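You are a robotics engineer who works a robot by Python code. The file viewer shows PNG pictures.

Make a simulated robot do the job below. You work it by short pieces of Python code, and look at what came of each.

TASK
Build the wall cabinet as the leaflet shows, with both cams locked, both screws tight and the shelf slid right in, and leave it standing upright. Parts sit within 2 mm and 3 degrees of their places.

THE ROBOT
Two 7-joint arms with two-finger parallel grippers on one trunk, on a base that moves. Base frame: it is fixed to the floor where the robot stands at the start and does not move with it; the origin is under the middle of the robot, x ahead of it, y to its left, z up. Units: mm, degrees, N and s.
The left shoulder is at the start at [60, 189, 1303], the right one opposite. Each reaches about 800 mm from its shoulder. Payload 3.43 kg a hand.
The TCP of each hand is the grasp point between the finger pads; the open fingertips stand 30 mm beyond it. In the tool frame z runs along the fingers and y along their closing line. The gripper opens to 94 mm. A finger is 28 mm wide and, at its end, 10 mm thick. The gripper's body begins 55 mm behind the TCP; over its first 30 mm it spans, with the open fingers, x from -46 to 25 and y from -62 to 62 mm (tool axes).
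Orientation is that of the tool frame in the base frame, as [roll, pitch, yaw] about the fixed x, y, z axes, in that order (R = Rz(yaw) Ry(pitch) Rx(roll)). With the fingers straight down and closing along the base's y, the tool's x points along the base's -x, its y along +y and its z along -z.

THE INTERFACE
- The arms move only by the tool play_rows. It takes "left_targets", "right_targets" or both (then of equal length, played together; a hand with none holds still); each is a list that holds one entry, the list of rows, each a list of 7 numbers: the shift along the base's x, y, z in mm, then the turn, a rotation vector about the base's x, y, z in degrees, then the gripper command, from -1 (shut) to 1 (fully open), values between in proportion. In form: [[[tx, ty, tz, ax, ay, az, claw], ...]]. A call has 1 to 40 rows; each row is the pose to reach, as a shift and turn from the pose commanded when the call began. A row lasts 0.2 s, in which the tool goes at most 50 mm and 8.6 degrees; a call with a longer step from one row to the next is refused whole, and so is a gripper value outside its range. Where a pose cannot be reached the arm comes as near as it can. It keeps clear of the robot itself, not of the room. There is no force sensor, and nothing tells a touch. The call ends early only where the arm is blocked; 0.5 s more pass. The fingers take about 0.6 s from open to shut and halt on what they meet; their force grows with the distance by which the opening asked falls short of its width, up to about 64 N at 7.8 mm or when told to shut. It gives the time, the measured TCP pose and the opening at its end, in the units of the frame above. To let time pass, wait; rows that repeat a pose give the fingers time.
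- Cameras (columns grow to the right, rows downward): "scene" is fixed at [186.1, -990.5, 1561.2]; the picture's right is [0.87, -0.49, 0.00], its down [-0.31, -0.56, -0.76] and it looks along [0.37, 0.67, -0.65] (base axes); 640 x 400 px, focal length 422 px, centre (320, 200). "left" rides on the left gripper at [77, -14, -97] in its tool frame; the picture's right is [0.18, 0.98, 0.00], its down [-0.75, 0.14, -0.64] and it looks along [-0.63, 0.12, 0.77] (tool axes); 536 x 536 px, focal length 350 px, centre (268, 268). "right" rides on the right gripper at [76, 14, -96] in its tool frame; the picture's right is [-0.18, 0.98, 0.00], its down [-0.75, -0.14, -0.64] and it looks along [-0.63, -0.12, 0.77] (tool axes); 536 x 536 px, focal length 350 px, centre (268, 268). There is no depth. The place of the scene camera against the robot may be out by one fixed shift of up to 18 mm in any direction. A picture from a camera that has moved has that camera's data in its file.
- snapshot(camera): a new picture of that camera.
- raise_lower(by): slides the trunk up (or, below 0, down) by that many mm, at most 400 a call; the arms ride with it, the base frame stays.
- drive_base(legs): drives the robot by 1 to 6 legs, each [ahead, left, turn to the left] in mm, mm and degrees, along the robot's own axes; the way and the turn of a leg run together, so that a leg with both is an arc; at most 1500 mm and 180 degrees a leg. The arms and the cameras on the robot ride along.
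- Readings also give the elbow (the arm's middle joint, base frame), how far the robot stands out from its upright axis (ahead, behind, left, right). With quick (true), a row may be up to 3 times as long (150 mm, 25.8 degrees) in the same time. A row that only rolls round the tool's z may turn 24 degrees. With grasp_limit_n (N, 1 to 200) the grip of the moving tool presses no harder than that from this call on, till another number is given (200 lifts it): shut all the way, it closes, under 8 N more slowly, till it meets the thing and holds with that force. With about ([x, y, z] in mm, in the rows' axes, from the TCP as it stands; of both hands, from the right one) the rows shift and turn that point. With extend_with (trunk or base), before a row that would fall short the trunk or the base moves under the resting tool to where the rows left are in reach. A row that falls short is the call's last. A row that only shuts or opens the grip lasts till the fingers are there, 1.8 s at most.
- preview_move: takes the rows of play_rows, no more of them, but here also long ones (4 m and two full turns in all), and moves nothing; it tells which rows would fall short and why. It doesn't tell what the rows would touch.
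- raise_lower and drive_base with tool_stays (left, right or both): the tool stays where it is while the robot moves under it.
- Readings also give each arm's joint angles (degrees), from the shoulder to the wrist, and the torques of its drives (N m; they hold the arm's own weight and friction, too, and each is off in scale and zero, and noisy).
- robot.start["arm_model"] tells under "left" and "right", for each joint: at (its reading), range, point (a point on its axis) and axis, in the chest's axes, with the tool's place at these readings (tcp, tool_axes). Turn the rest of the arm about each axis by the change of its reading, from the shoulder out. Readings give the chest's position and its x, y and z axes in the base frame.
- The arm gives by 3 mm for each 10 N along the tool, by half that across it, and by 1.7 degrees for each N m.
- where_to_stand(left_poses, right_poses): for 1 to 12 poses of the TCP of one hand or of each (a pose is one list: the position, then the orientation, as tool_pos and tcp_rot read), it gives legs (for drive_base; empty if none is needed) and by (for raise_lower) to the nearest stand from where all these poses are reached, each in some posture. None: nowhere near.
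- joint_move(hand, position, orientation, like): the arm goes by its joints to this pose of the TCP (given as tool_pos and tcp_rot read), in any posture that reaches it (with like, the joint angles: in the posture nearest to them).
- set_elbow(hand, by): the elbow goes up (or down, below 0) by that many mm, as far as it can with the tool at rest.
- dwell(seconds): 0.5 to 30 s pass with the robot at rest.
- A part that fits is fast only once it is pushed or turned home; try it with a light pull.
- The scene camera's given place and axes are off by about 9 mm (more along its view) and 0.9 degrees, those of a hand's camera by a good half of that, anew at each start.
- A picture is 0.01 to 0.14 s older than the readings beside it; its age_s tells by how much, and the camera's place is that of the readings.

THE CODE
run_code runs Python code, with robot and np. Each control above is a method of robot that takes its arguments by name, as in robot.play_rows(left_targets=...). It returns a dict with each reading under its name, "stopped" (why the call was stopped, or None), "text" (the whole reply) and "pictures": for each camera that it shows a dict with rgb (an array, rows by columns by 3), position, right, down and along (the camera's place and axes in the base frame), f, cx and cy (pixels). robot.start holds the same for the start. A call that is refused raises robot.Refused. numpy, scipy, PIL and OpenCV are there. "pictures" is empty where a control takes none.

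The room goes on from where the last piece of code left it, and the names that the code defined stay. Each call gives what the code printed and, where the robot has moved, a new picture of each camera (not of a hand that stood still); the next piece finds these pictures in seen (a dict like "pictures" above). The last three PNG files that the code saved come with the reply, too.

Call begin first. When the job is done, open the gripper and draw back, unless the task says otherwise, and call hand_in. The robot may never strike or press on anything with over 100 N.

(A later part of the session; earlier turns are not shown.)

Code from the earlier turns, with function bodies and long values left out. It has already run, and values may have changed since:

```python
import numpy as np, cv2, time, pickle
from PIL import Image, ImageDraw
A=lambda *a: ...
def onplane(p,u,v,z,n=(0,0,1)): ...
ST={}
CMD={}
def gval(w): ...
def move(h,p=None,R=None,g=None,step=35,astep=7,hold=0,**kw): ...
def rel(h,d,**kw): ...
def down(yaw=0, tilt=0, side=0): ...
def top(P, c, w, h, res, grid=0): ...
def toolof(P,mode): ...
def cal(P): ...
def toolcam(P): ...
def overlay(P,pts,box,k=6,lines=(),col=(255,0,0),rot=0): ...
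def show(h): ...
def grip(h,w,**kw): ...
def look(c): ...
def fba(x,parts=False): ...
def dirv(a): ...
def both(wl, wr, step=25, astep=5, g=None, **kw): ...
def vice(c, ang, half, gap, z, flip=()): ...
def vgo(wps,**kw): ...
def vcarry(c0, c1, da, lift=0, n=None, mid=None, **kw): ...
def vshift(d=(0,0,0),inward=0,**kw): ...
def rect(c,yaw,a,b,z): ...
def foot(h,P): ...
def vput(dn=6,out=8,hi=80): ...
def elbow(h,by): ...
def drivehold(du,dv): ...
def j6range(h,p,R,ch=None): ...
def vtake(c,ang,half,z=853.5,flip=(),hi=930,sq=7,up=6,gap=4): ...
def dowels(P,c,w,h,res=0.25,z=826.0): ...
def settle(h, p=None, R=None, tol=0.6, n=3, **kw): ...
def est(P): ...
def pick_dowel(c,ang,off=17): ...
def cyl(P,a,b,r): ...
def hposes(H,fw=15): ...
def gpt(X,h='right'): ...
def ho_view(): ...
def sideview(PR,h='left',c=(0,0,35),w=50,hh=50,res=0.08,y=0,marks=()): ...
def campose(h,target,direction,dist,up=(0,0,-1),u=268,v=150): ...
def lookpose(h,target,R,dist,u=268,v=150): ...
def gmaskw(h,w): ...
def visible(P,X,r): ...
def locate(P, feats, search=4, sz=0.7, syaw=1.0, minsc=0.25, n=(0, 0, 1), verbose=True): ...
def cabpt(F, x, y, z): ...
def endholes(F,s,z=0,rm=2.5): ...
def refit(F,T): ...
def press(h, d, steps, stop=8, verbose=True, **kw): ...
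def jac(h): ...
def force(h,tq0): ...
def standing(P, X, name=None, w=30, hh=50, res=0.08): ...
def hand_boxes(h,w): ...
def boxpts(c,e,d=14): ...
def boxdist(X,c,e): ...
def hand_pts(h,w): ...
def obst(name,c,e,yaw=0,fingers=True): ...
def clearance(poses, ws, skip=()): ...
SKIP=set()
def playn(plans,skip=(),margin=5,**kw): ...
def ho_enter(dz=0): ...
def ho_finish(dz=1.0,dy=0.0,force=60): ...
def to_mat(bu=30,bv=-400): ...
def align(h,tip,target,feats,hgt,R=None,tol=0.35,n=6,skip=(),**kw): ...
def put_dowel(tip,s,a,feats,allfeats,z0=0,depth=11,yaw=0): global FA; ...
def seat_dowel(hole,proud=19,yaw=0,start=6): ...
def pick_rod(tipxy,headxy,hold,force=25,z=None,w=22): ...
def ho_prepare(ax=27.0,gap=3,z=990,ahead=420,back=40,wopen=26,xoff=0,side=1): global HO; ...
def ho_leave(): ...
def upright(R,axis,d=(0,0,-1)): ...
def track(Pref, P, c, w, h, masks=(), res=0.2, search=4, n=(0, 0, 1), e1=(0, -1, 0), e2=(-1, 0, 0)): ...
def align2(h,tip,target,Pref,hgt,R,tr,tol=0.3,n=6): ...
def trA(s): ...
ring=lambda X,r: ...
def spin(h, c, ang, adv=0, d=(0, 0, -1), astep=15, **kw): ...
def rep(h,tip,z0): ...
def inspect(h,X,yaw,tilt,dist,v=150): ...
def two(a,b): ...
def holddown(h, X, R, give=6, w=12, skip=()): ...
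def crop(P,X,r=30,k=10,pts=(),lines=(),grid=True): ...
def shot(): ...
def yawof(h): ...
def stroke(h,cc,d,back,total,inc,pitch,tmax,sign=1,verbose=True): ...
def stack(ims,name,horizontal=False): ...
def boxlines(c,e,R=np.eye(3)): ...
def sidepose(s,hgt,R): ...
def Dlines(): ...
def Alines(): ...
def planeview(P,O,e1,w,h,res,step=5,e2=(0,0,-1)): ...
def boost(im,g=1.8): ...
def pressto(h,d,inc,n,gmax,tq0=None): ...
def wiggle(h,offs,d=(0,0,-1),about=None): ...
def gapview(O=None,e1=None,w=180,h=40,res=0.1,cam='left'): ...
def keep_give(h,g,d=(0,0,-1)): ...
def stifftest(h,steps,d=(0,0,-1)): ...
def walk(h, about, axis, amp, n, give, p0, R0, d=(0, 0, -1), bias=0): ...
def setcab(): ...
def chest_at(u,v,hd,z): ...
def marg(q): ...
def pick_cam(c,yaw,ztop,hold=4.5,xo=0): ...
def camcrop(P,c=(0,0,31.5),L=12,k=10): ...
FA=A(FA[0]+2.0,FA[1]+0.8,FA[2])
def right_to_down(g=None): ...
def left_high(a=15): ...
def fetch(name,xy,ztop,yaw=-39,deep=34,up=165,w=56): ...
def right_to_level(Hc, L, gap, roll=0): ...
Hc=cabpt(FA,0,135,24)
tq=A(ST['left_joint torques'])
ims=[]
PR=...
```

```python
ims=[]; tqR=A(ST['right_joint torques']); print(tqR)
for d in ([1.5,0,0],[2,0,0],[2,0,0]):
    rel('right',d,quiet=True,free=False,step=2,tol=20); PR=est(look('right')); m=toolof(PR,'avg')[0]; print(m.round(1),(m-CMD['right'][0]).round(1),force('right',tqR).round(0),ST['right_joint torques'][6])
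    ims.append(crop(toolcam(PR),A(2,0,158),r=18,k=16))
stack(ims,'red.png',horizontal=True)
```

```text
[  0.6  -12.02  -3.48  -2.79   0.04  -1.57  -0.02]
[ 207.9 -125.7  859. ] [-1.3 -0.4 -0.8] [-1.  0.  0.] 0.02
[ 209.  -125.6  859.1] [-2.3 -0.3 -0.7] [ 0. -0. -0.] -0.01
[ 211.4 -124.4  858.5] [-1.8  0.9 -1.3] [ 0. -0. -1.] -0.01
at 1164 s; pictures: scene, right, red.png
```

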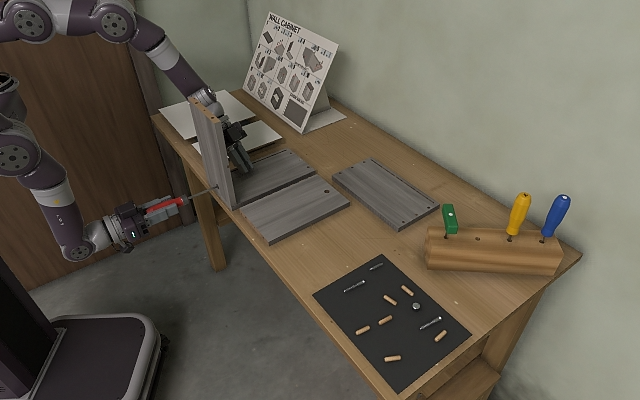

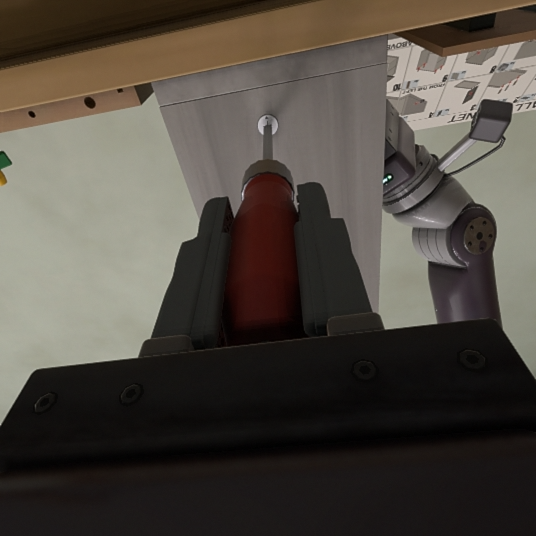

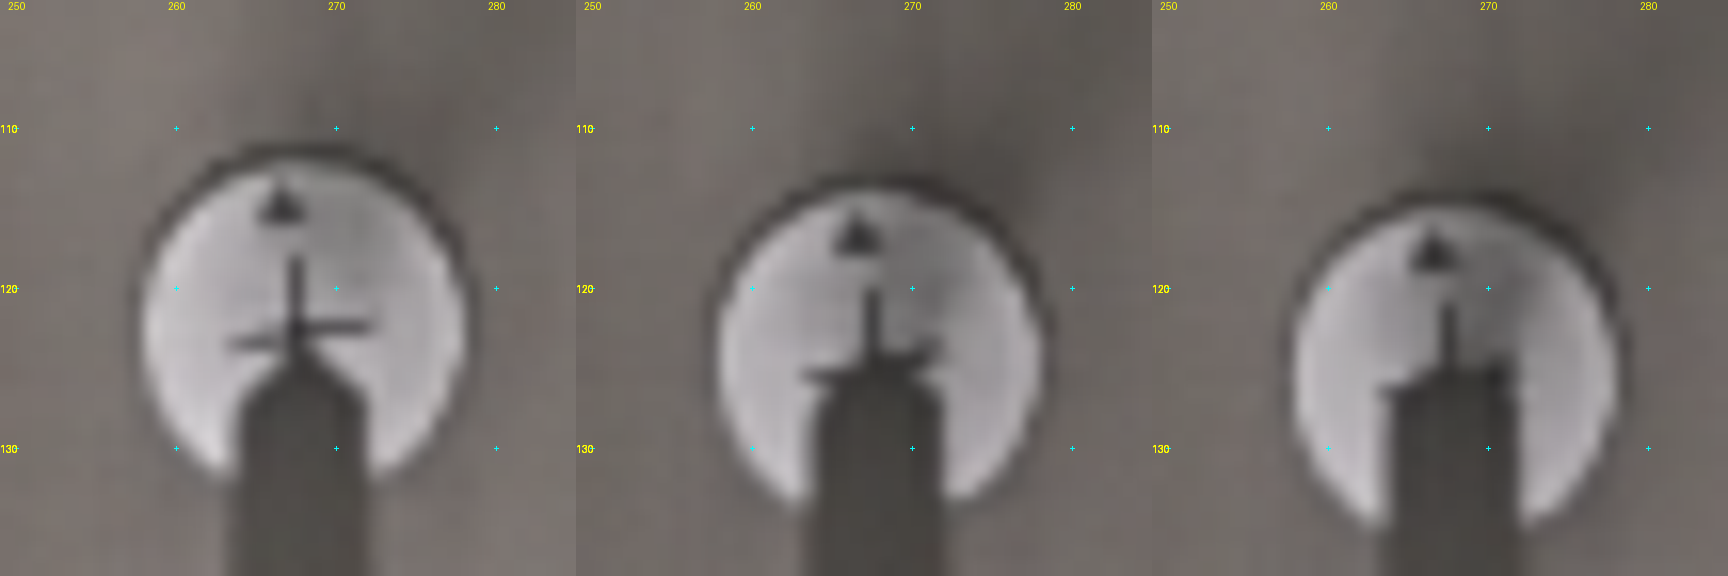

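```python
ims=[]
for d in ([2,0,0],[2,0,0],[2,0,0]):
    rel('right',d,quiet=True,free=False,step=2,tol=20); PR=est(look('right')); m=toolof(PR,'avg')[0]; print(m.round(1),(m-CMD['right'][0]).round(1),force('right',tqR).round(0),ST['right_joint torques'][6])
    ims.append(crop(toolcam(PR),A(2,0,158),r=18,k=16))
    if (CMD['right'][0]-m)[0]>5.5: break
stack(ims,'red.png',horizontal=True); show('left')
```

```text
[ 212.3 -124.5  858.6] [-3.   0.8 -1.2] [ 3. -0. -1.] -0.01
[ 213.  -125.1  858.8] [-4.3  0.2 -1. ] [ 6.  0. -2.] -0.01
[ 214.3 -125.6  858.1] [-5.  -0.3 -1.8] [ 8. -0. -1.] 0.0
left t=1165.6 p [464.3 -77.2 868.1] rpy [180.   38.5 105.7] w 12.0 | m-c [ 0.   0.6 10.4] [-0.5 -0.1 -0.3] q [ 17  77   9  67 -95 -31  46]
at 1166 s; pictures: scene, right, red.png
```

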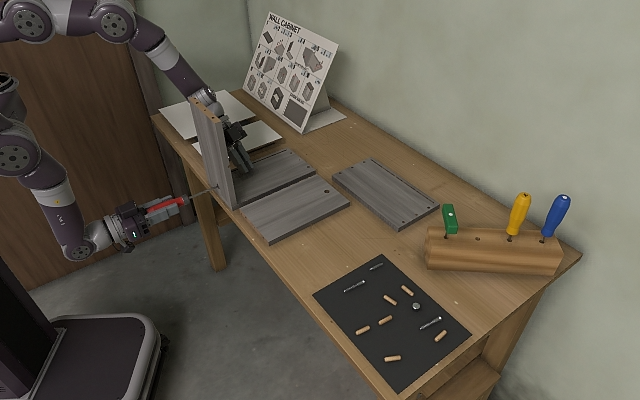

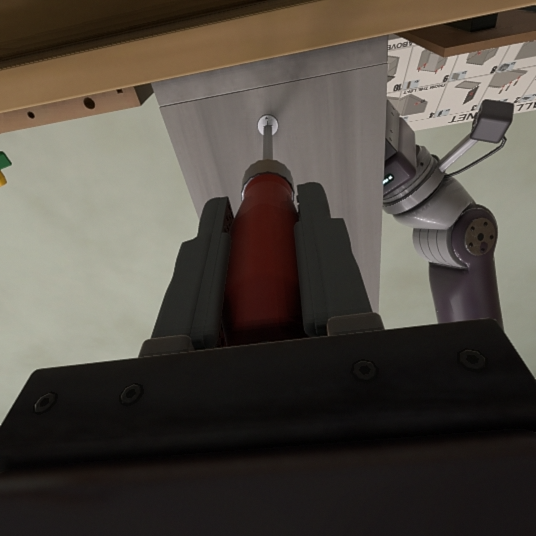

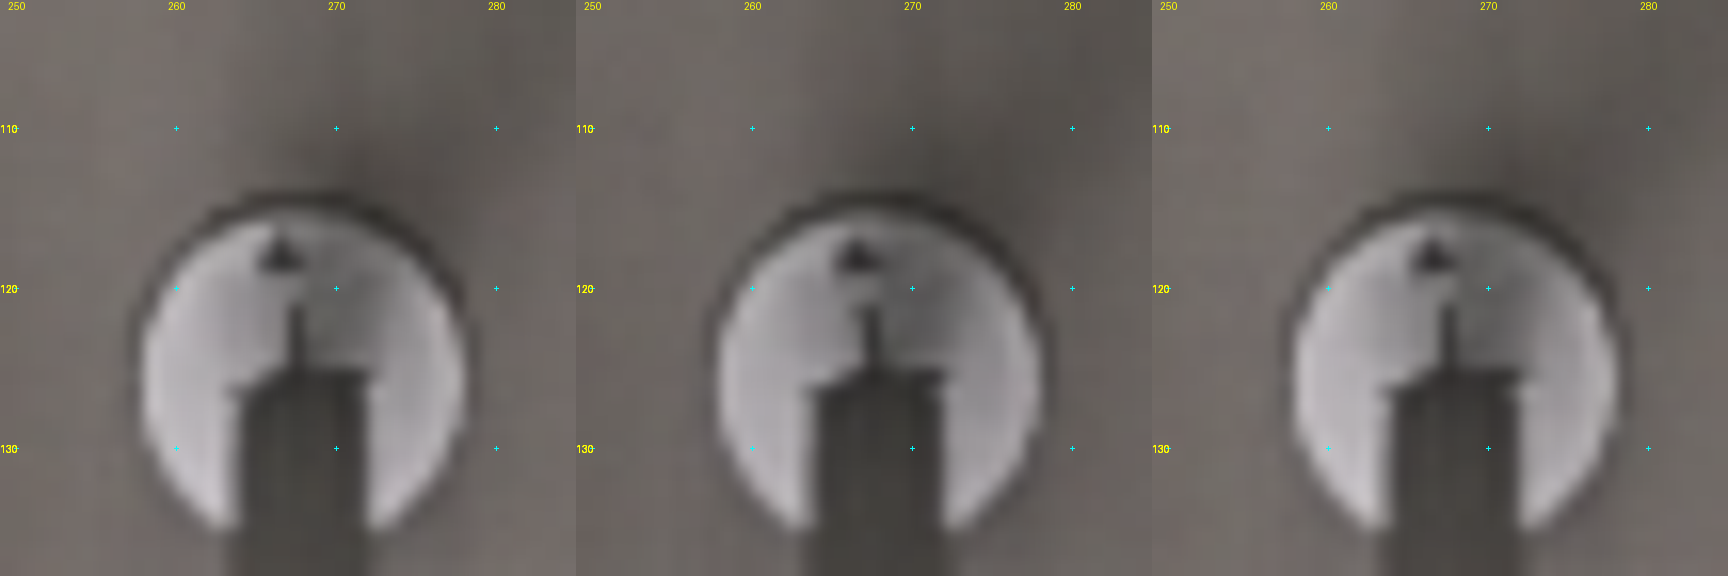

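```python
Q=toolcam(PR); tipT=onplane(Q,267.6,123.3,158); print(tipT)
dU=dirv(FA[2]-90); cc=CMD['right'][0]+CMD['right'][1]@tipT
def camface(P,k=0.06):
    p,R=P['est']; c=p+R@A(tipT[0],tipT[1],153.5)
    return boost(planeview(P,c,-dirv(FA[2]),26,26,k,step=10))
ims=[camface(PR)]
for i in range(3):
    a,log=stroke('right',cc,dU,0,30,15,0,0.6); PR=est(look('right')); ims.append(camface(PR)); print(ST['right_joint angles'][6],(PR['est'][0]-CMD['right'][0]).round(1))
    if log[-1]>0.6: break
stack(ims,'red.png',horizontal=True)
```

```text
[ -0.1   -0.22 158.  ]
  turned 30 t7 [0.06, 0.04]
29.8 [-2.2 -0.4 -0.8]
  turned 30 t7 [0.03, -0.01]
59.7 [-2.2 -0.1 -0.4]
  turned 30 t7 [0.01, 0.06]
89.8 [-2.4  0.6 -0.1]
at 1172 s; pictures: scene, right, red.png
```

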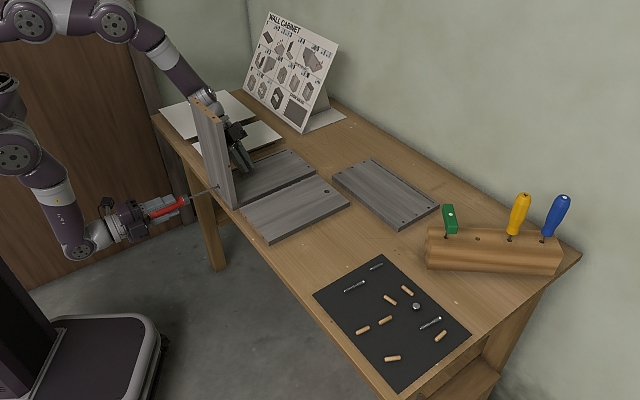

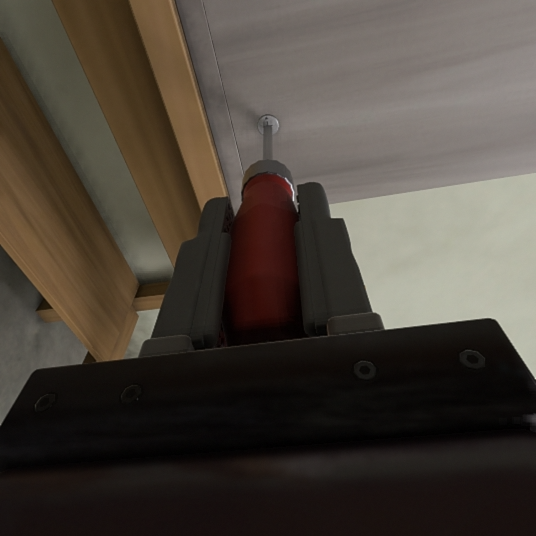

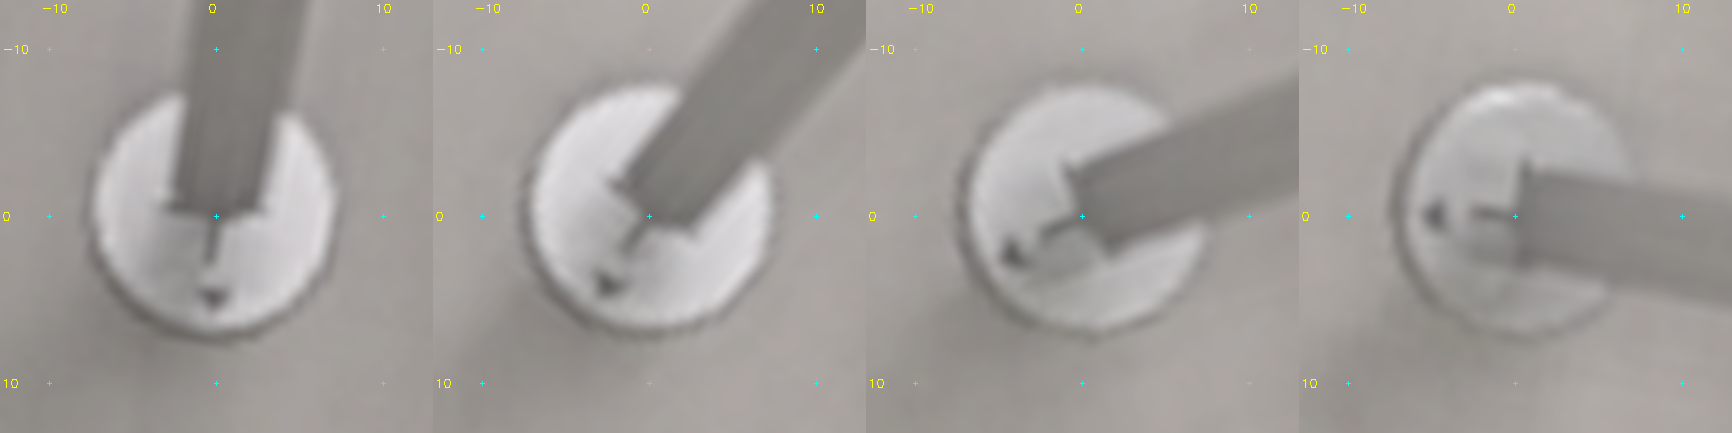

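```python
ims=[]
for i in range(3):
    a,log=stroke('right',cc,dU,0,25,12.5,0,0.55); PR=est(look('right')); ims.append(camface(PR)); print(ST['right_joint angles'][6],(PR['est'][0]-CMD['right'][0]).round(1))
    if log[-1]>0.55: break
stack(ims,'red.png',horizontal=True)
```

```text
turned 25.0 t7 [0.03, -0.04]
114.9 [-2.3  0.6  0.4]
  turned 25.0 t7 [0.03, 0.04]
140.0 [-2.4  0.6  0.8]
  turned 25.0 t7 [-0.01, 0.09]
164.5 [-1.9  0.4  1.1]
at 1178 s; pictures: scene, right, red.png
```

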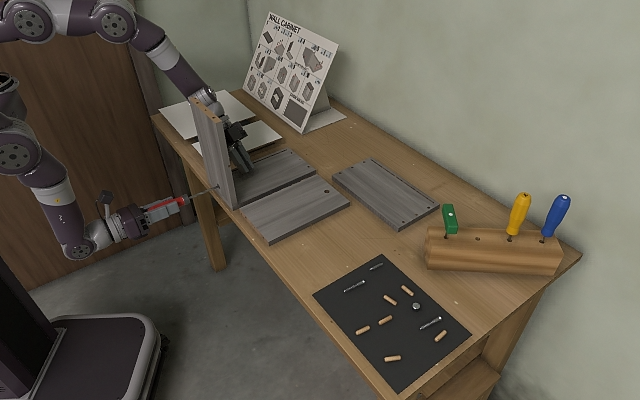

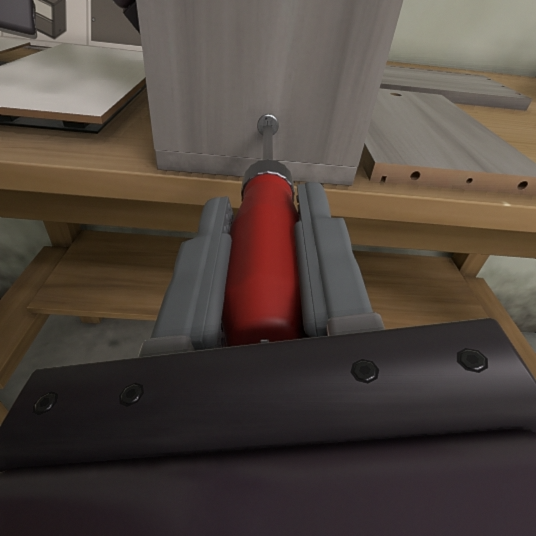

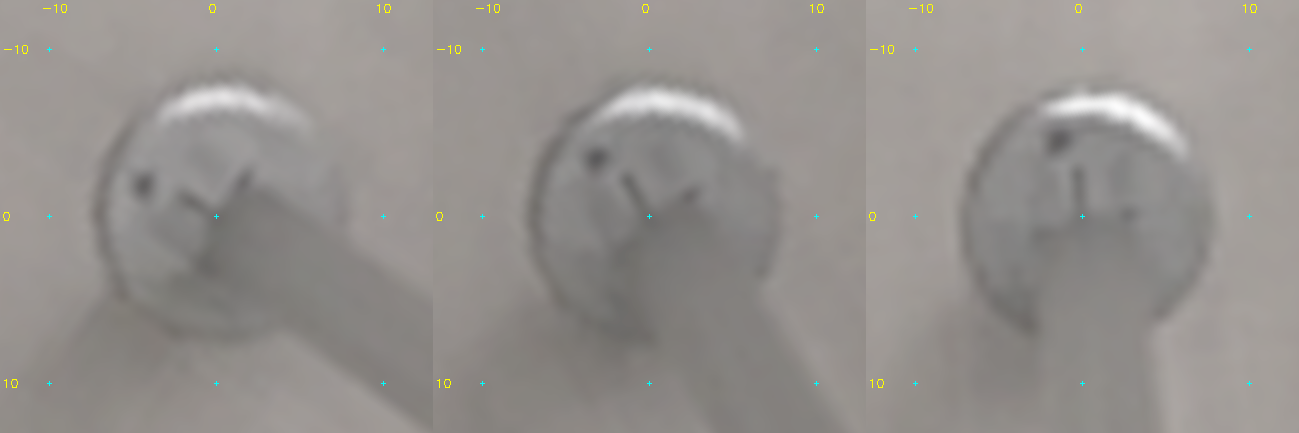

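```python
spin('right',cc,-100,d=dU,astep=10); PR=est(look('right')); ims=[camface(PR)]; print(ST['right_joint torques'][6])
for i in range(3):
    a,log=stroke('right',cc,dU,0,18,6,0,0.55); PR=est(look('right')); ims.append(camface(PR)); print(ST['right_joint angles'][6],(PR['est'][0]-CMD['right'][0]).round(1))
    if log[-1]>0.55: break
stack(ims,'red.png',horizontal=True)
```

```text
-0.04
  turned 18 t7 [0.05, 0.15, 0.03]
82.6 [-2.6  0.7 -0. ]
  turned 18 t7 [0.42, 0.01, -0.03]
101.0 [-1.   0.8  0.1]
  turned 18 t7 [0.0, 0.0, 0.02]
118.7 [-0.8  0.7  0.9]
at 1188 s; pictures: scene, right, red.png
```

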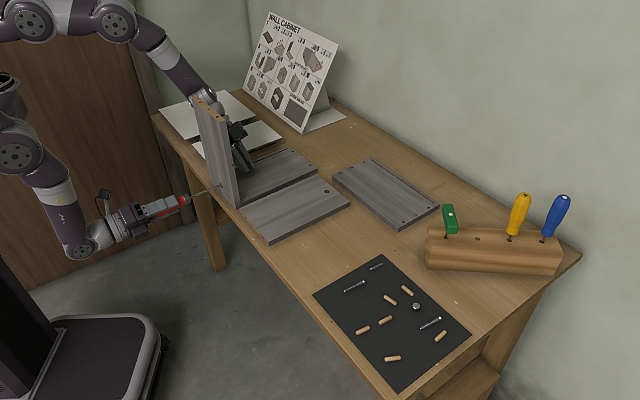

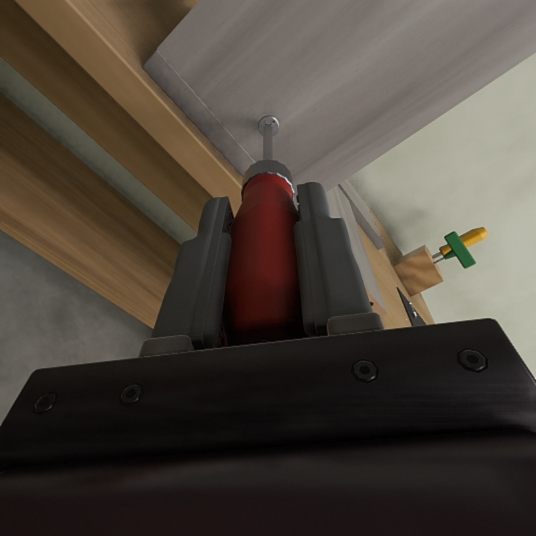

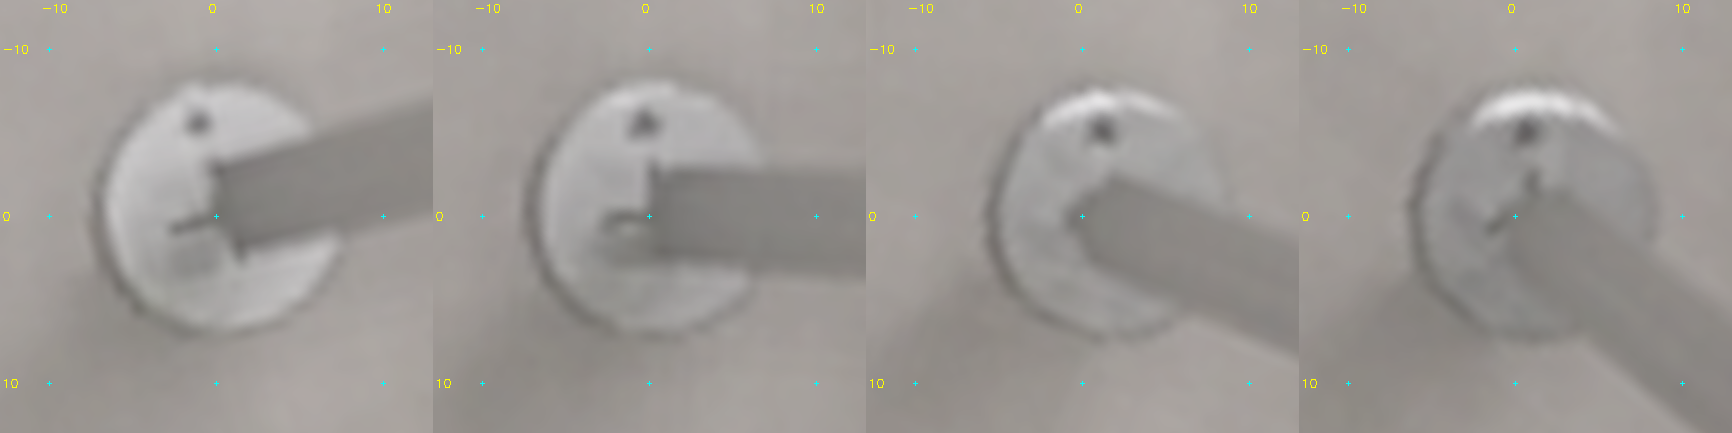

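```python
rel('right',[-25,0,0],quiet=True,free=False,step=6); 
spin('right',cc,-118,d=dU,astep=12); PR=est(settle('right',n=1)); show('right'); show('left')
rel('left',[0,0,45],quiet=True,free=False,step=10,skip=['f:A','S'],tol=20); PL=est(look('left'))
PR=est(look('right'))
stack([boost(planeview(PR,Hc+A(3,0,-10),-dirv(FA[2]),190,80,0.11,step=10))],'red.png')
```

```text
right t=1192.6 p [ 193.  -125.9  860.4] rpy [89.3 89.  88.8] w 26.8 | m-c [-0.5 -0.3  0.1] [0.1 0.  0.1] q [-35  75  70  43   1 -97   1]
left t=1192.6 p [464.3 -77.2 868.1] rpy [180.   38.5 105.7] w 12.1 | m-c [ 0.   0.6 10.4] [-0.5 -0.1 -0.3] q [ 17  77   9  67 -95 -31  46]
at 1194 s; pictures: scene, right, left, red.png
```

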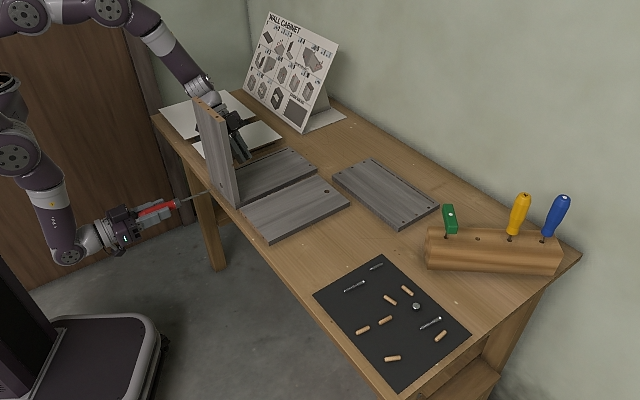

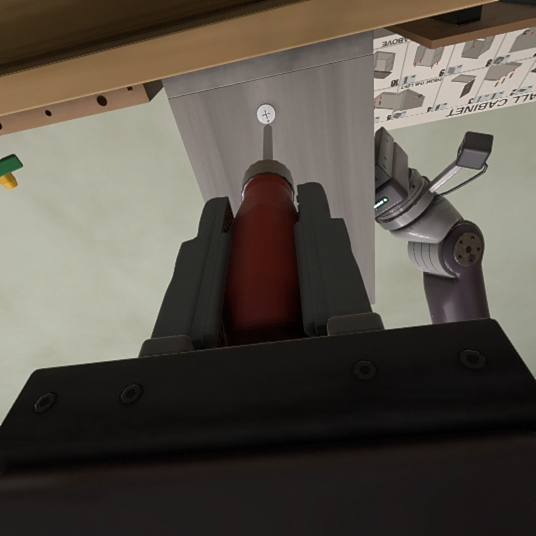

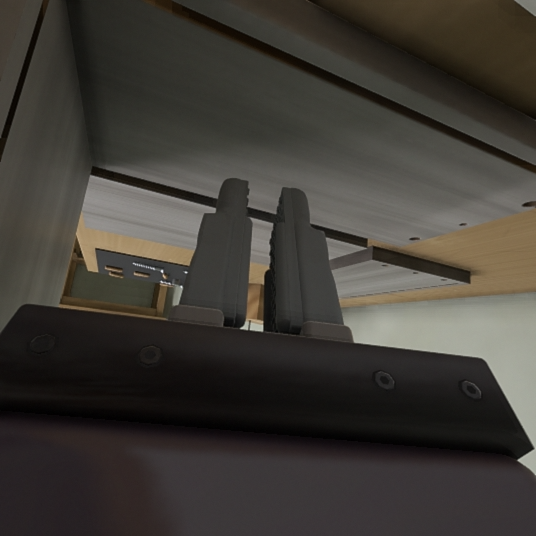

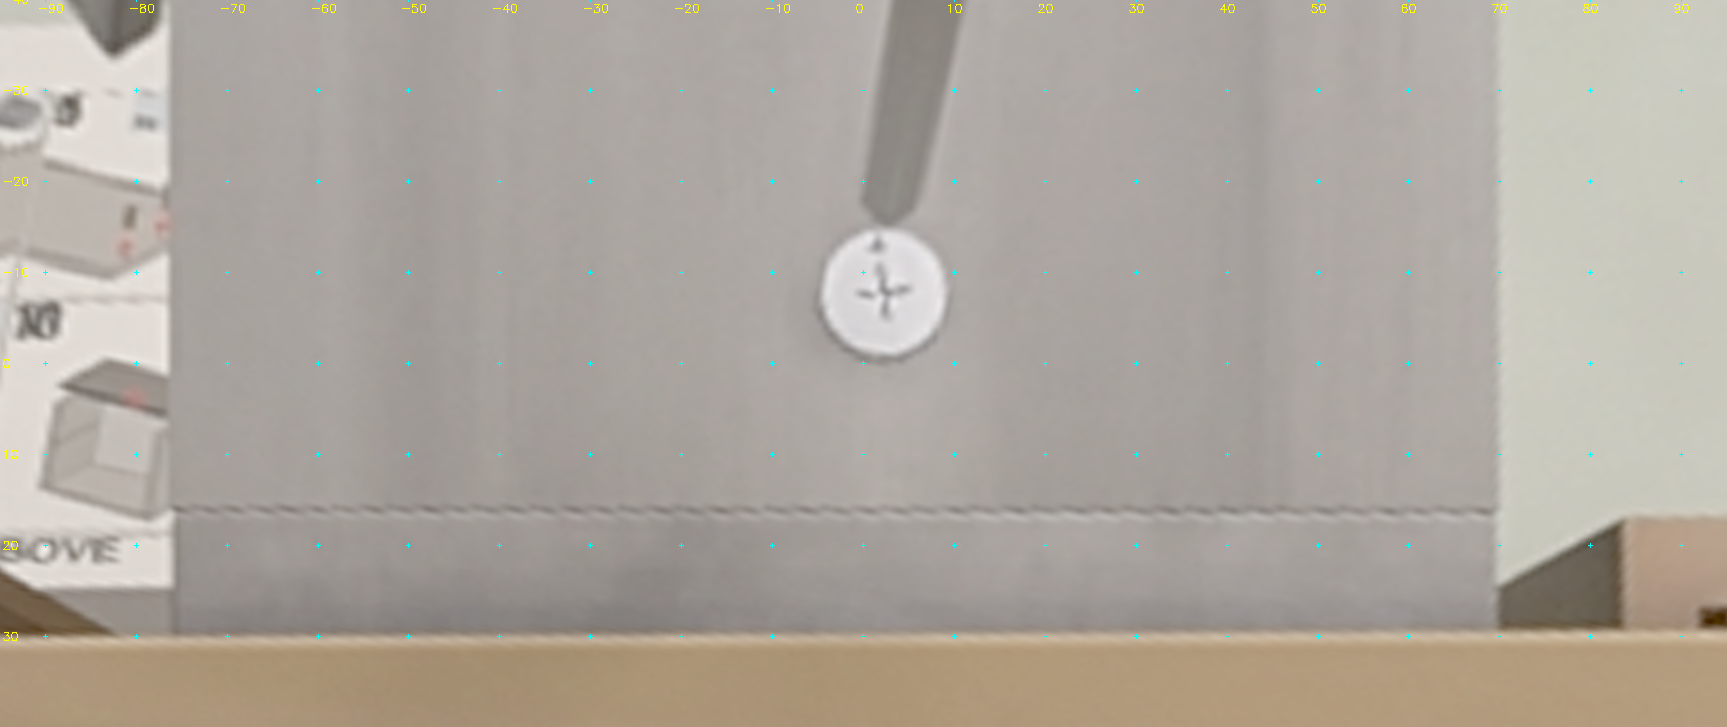

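```python
move('left',A(520,-20,1000),down(-70,25),g=1.0,quiet=True); PL=est(settle('left',n=1)); show('left')
im=top(PL,cabpt(FA,5,0,0),200,320,0.25,20)
stack([im,Image.fromarray(PL['rgb'][::-1,::-1])],'A.png',horizontal=True)
```

```text
left t=1196.4 p [ 519.9  -19.8 1000.1] rpy [-179.8   24.9  110.1] w 93.8 | m-c [-0.1 -0.2 -0.1] [0. 0. 0.] q [  20   67   -6   72 -144  -37   97]
at 1196 s; pictures: scene, left, A.png
```

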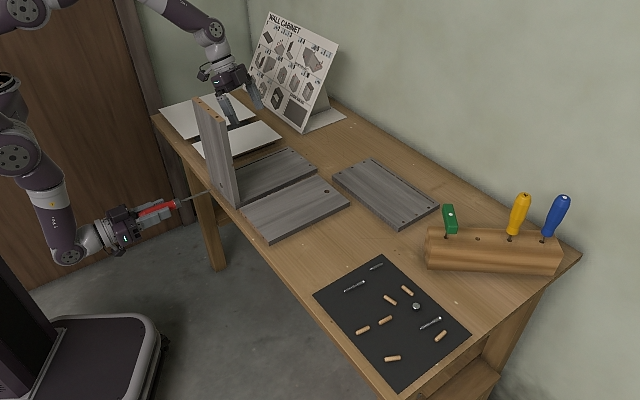

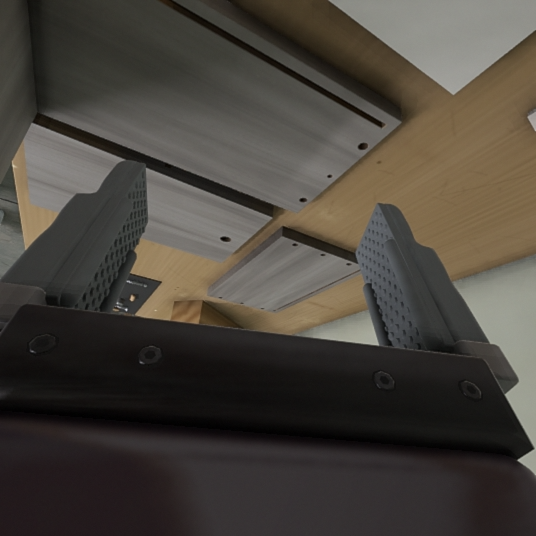

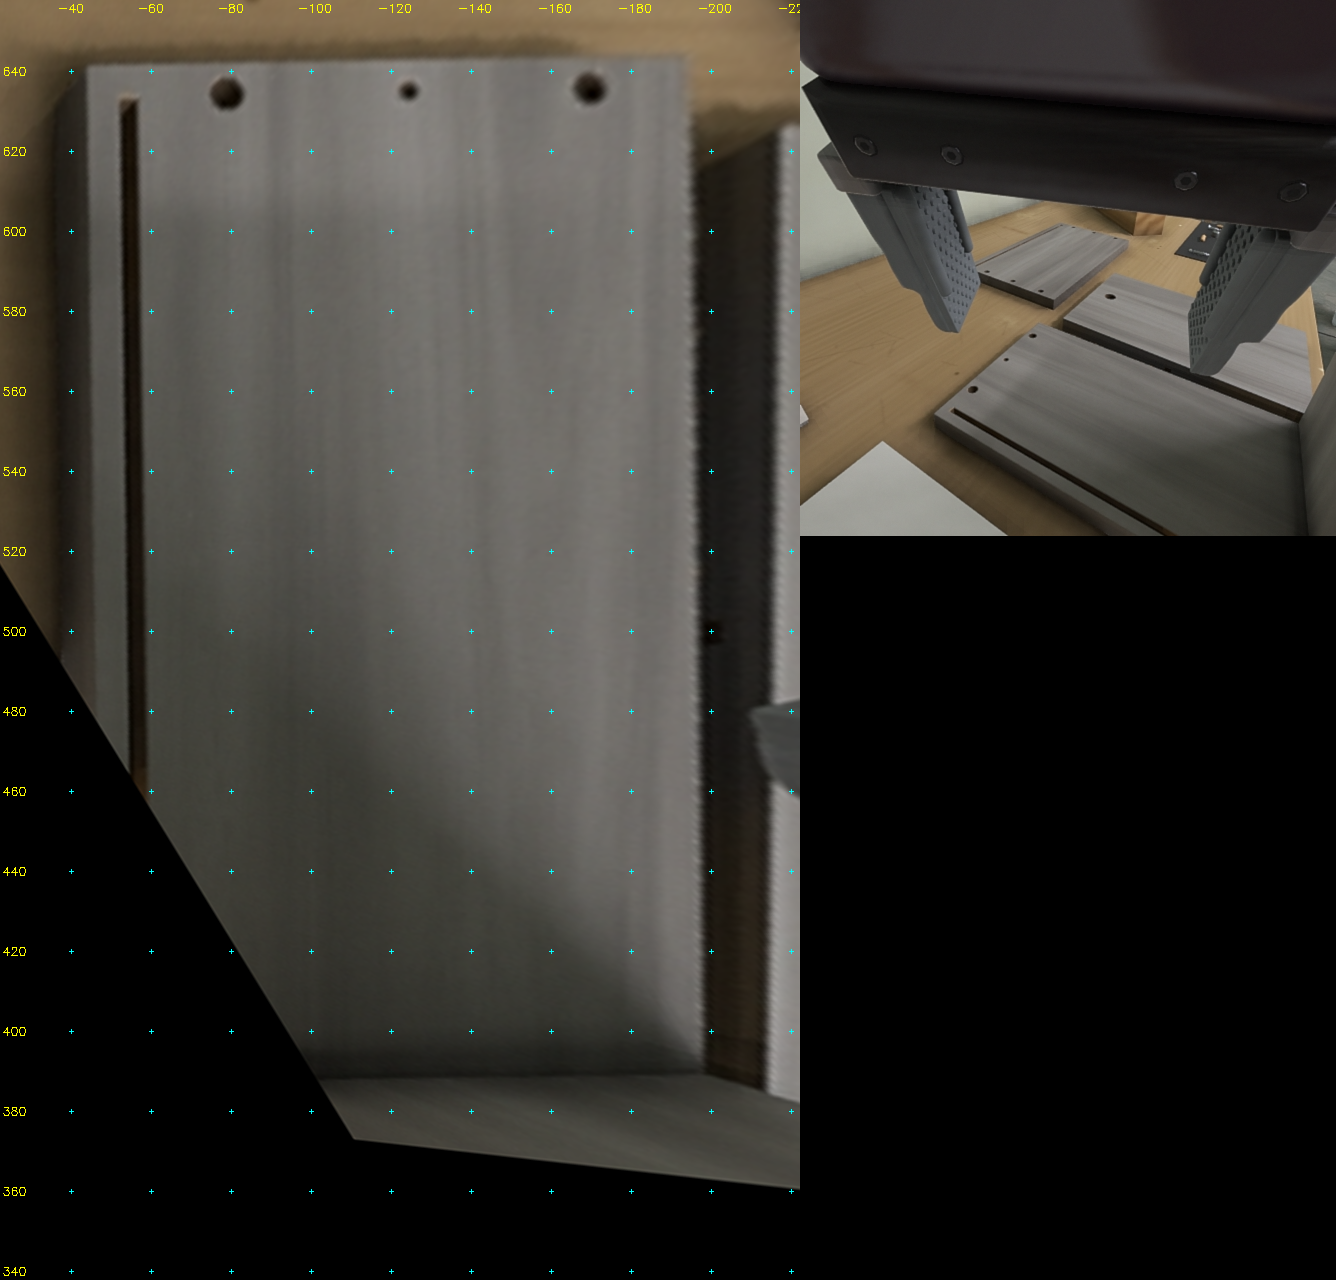

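```python
FA=A(508.0,-126.0,90.7); setcab(); Hc=cabpt(FA,0,135,24)
def hold_side(s,edge,z=905,tilt=60,depth=16,give=5):
    # left hand grips the upright side s at its +v edge (edge = cabinet x of that edge)
    sg=np.sign(edge); yaw=FA[2]-180 if sg>0 else FA[2]; yaw=(yaw+180)%360-180; R=down(yaw,tilt); p=cabpt(FA,edge-sg*depth,127*s,0); p[2]=z
    sk=['f:side','f:side2','f:A']
    move('left',p-dirv(yaw)*90+A(0,0,45),R,g=gval(50),quiet=True)
    P=est(settle('left',p-dirv(yaw)*55+A(0,0,5),R,step=15))
    return P,p,R
PL,ph,Rh=hold_side(1,80); show('left')
ls=[[cabpt(FA,80,y,z) for z in (-16,120)] for y in (119,135)]
stack([overlay(PL,[],(150,60,400,310),3,ls)],'A.png')
```

```text
left t=1200.7 p [379.4  -8.1 909.9] rpy [-179.8   59.9   91. ] w 49.7 | m-c [-0.1  0.3 -0.1] [0.1 0.  0.1] q [ 32  70  16  84 -93 -60  12]
at 1201 s; pictures: scene, left, A.png
```

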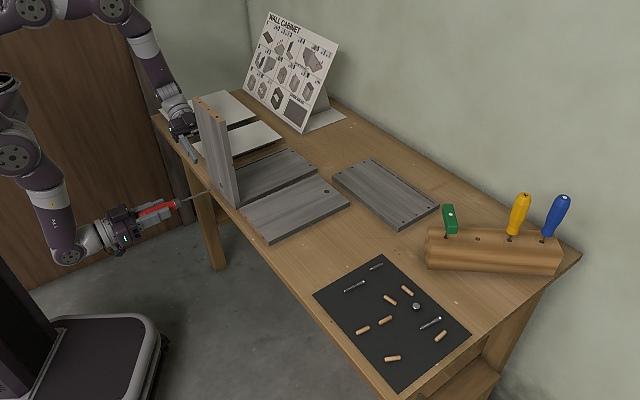

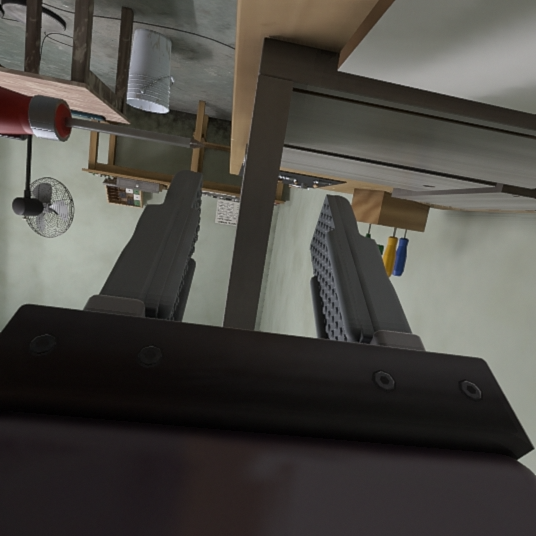

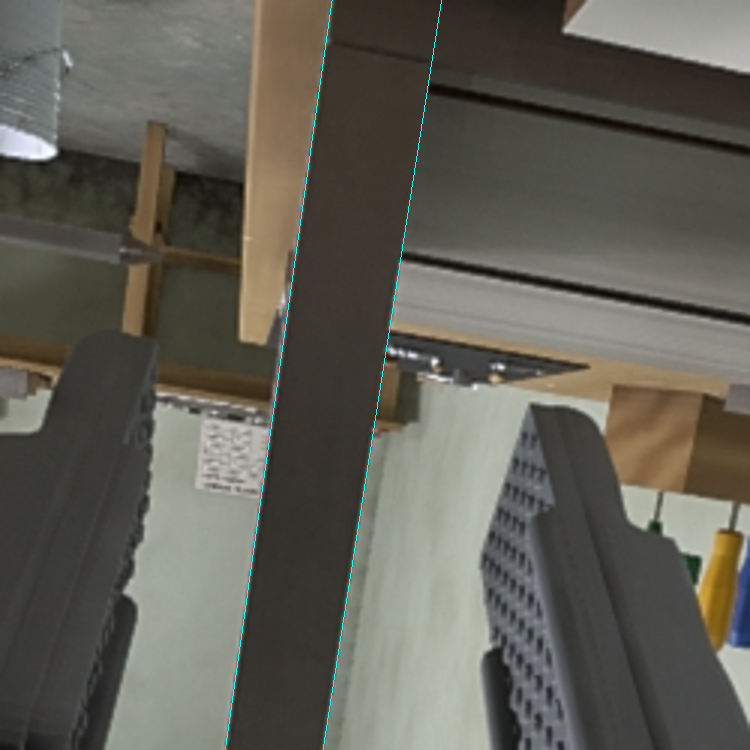

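```python
sk=['f:side','f:A','S']
settle('left',ph,Rh,step=12,skip=sk); print(grip('left',0,grasp_limit_n=200,skip=sk))
rel('left',[0,0,-6],quiet=True,free=False,step=3,skip=sk,tol=20); show('left')
RL=down(FA[2]-90,90); dU=dirv(FA[2]-90)
PR=est(settle('right',Hc+A(0,0,0)-RL@A(0,0,158+7),RL,step=8))
stack([crop(toolcam(PR),A(2,0,158),r=18,k=16)],'red.png'); show('right')
```

```text
19.8
left t=1203.9 p [379.2 -64.1 906.1] rpy [179.9  60.3  90.6] w 19.8 | m-c [-1.  -0.6  7.1] [-0.2  0.  -0. ] q [ 24  72  16  80 -86 -59  14]
right t=1204.9 p [ 207.2 -130.   859.6] rpy [-173.6   89.8 -173. ] w 26.8 | m-c [-0.3 -0.1 -0.1] [-0.   0.1 -0. ] q [-33  76  67  42  -2 -95   0]
at 1205 s; pictures: scene, right, left, red.png
```

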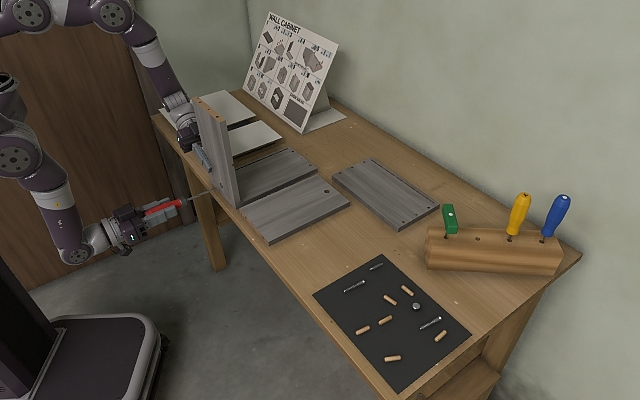

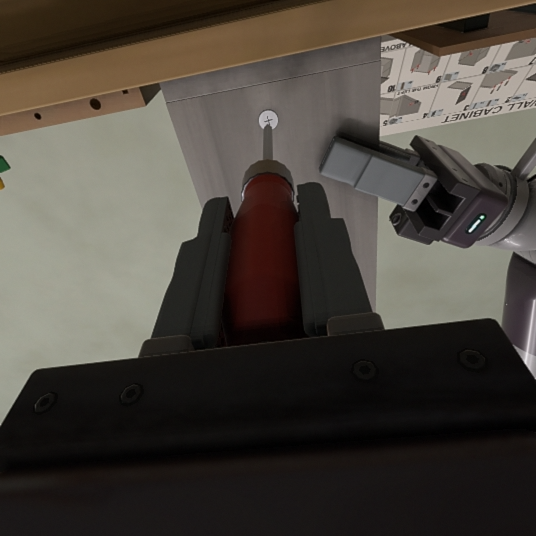

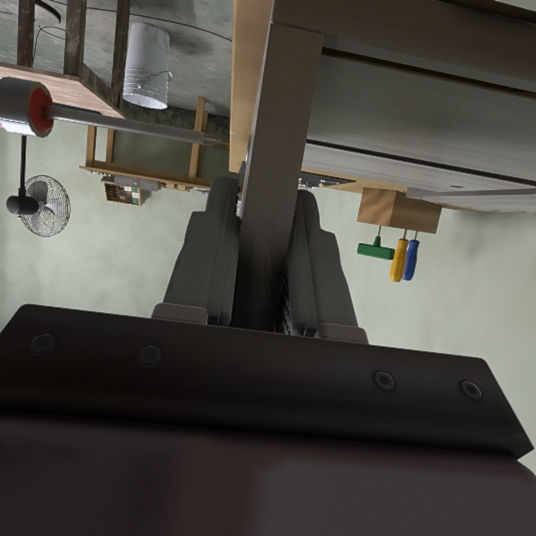

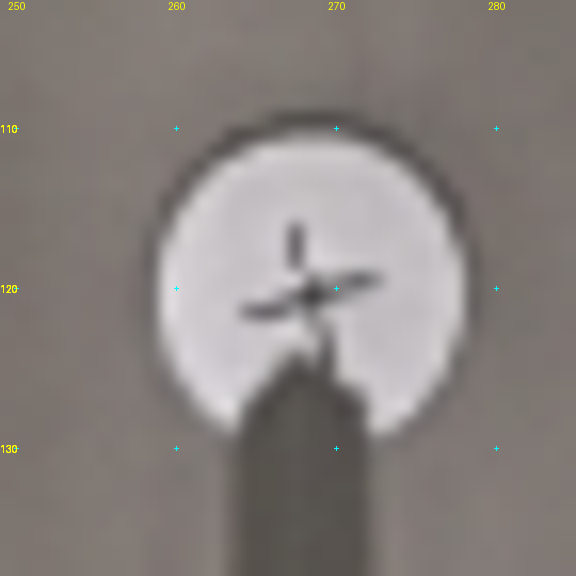

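```python
ims=[]; tqR=A(ST['right_joint torques'])
for d in ([4,0.5,0],[3.5,0,0],[3,0,0],[3,0,0]):
    rel('right',d,quiet=True,free=False,step=2,tol=20); PR=est(look('right')); m=toolof(PR,'avg')[0]; print(m.round(1),(m-CMD['right'][0]).round(1),force('right',tqR).round(0),ST['right_joint torques'][6])
    ims.append(crop(toolcam(PR),A(2,0,158),r=16,k=14))
stack(ims,'red.png',horizontal=True); show('left')
```

```text
[ 209.  -128.5  858.3] [-2.5  0.9 -1.4] [ 1. -0. -0.] 0.0
[ 213.1 -128.9  857.6] [-1.9  0.5 -2.1] [ 2. -0. -0.] -0.01
[ 215.9 -130.2  857.9] [-2.1 -0.8 -1.8] [ 1. -0. -0.] -0.02
[ 219.  -129.4  858.1] [-2.1  0.  -1.6] [ 2. -1. -1.] -0.01
left t=1208.7 p [379.2 -64.1 906.1] rpy [179.9  60.3  90.6] w 19.8 | m-c [-1.  -0.6  7.1] [-0.2  0.  -0. ] q [ 24  72  16  80 -86 -59  14]
at 1209 s; pictures: scene, right, red.png
```

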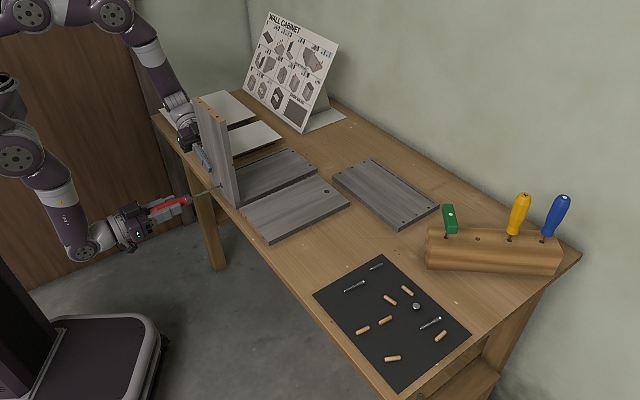

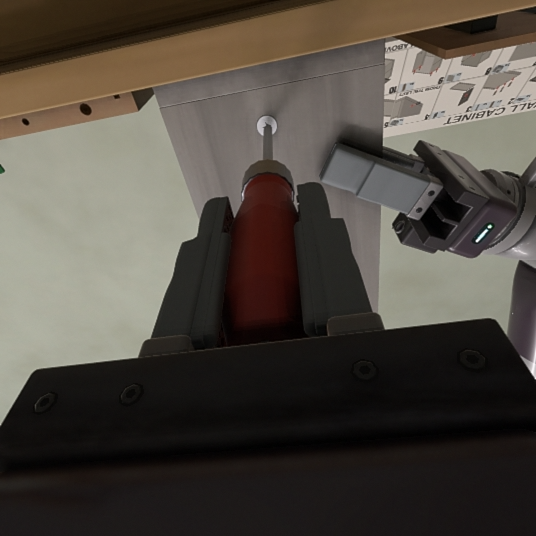

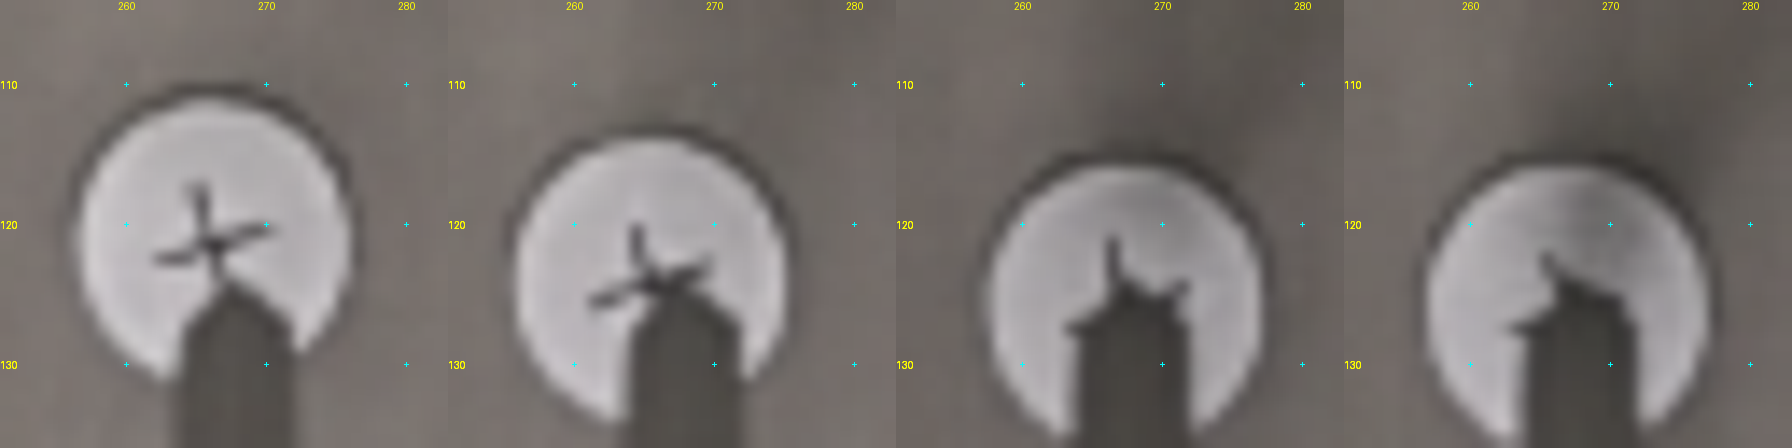

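```python
ims=[]
for d in ([-5,-0.3,1.4],[3,0,0],[3,0,0],[3,0,0]):
    rel('right',d,quiet=True,free=False,step=2,tol=20); PR=est(look('right')); m=toolof(PR,'avg')[0]; print(m.round(1),(m-CMD['right'][0]).round(1),force('right',tqR).round(0),ST['right_joint torques'][6])
    ims.append(crop(toolcam(PR),A(2,0,158),r=16,k=14))
PL=est(look('left'))
stack(ims,'red.png',horizontal=True); stack([boost(planeview(PL,Hc+A(-10,0,0),A(-1,0,0),50,24,0.05))],'red2.png')
```

```text
[ 213.9 -129.4  858.9] [-2.2  0.3 -2.2] [ 1. -0.  0.] -0.01
[ 217.  -129.5  860. ] [-2.   0.1 -1.1] [ 2. -0. -0.] 0.01
[ 220.1 -128.4  858.9] [-2.   1.3 -2.2] [ 3.  1. -1.] -0.01
[ 222.6 -130.3  858.8] [-2.4 -0.6 -2.2] [ 6.  0. -0.] 0.03
at 1212 s; pictures: scene, right, red.png, red2.png
```

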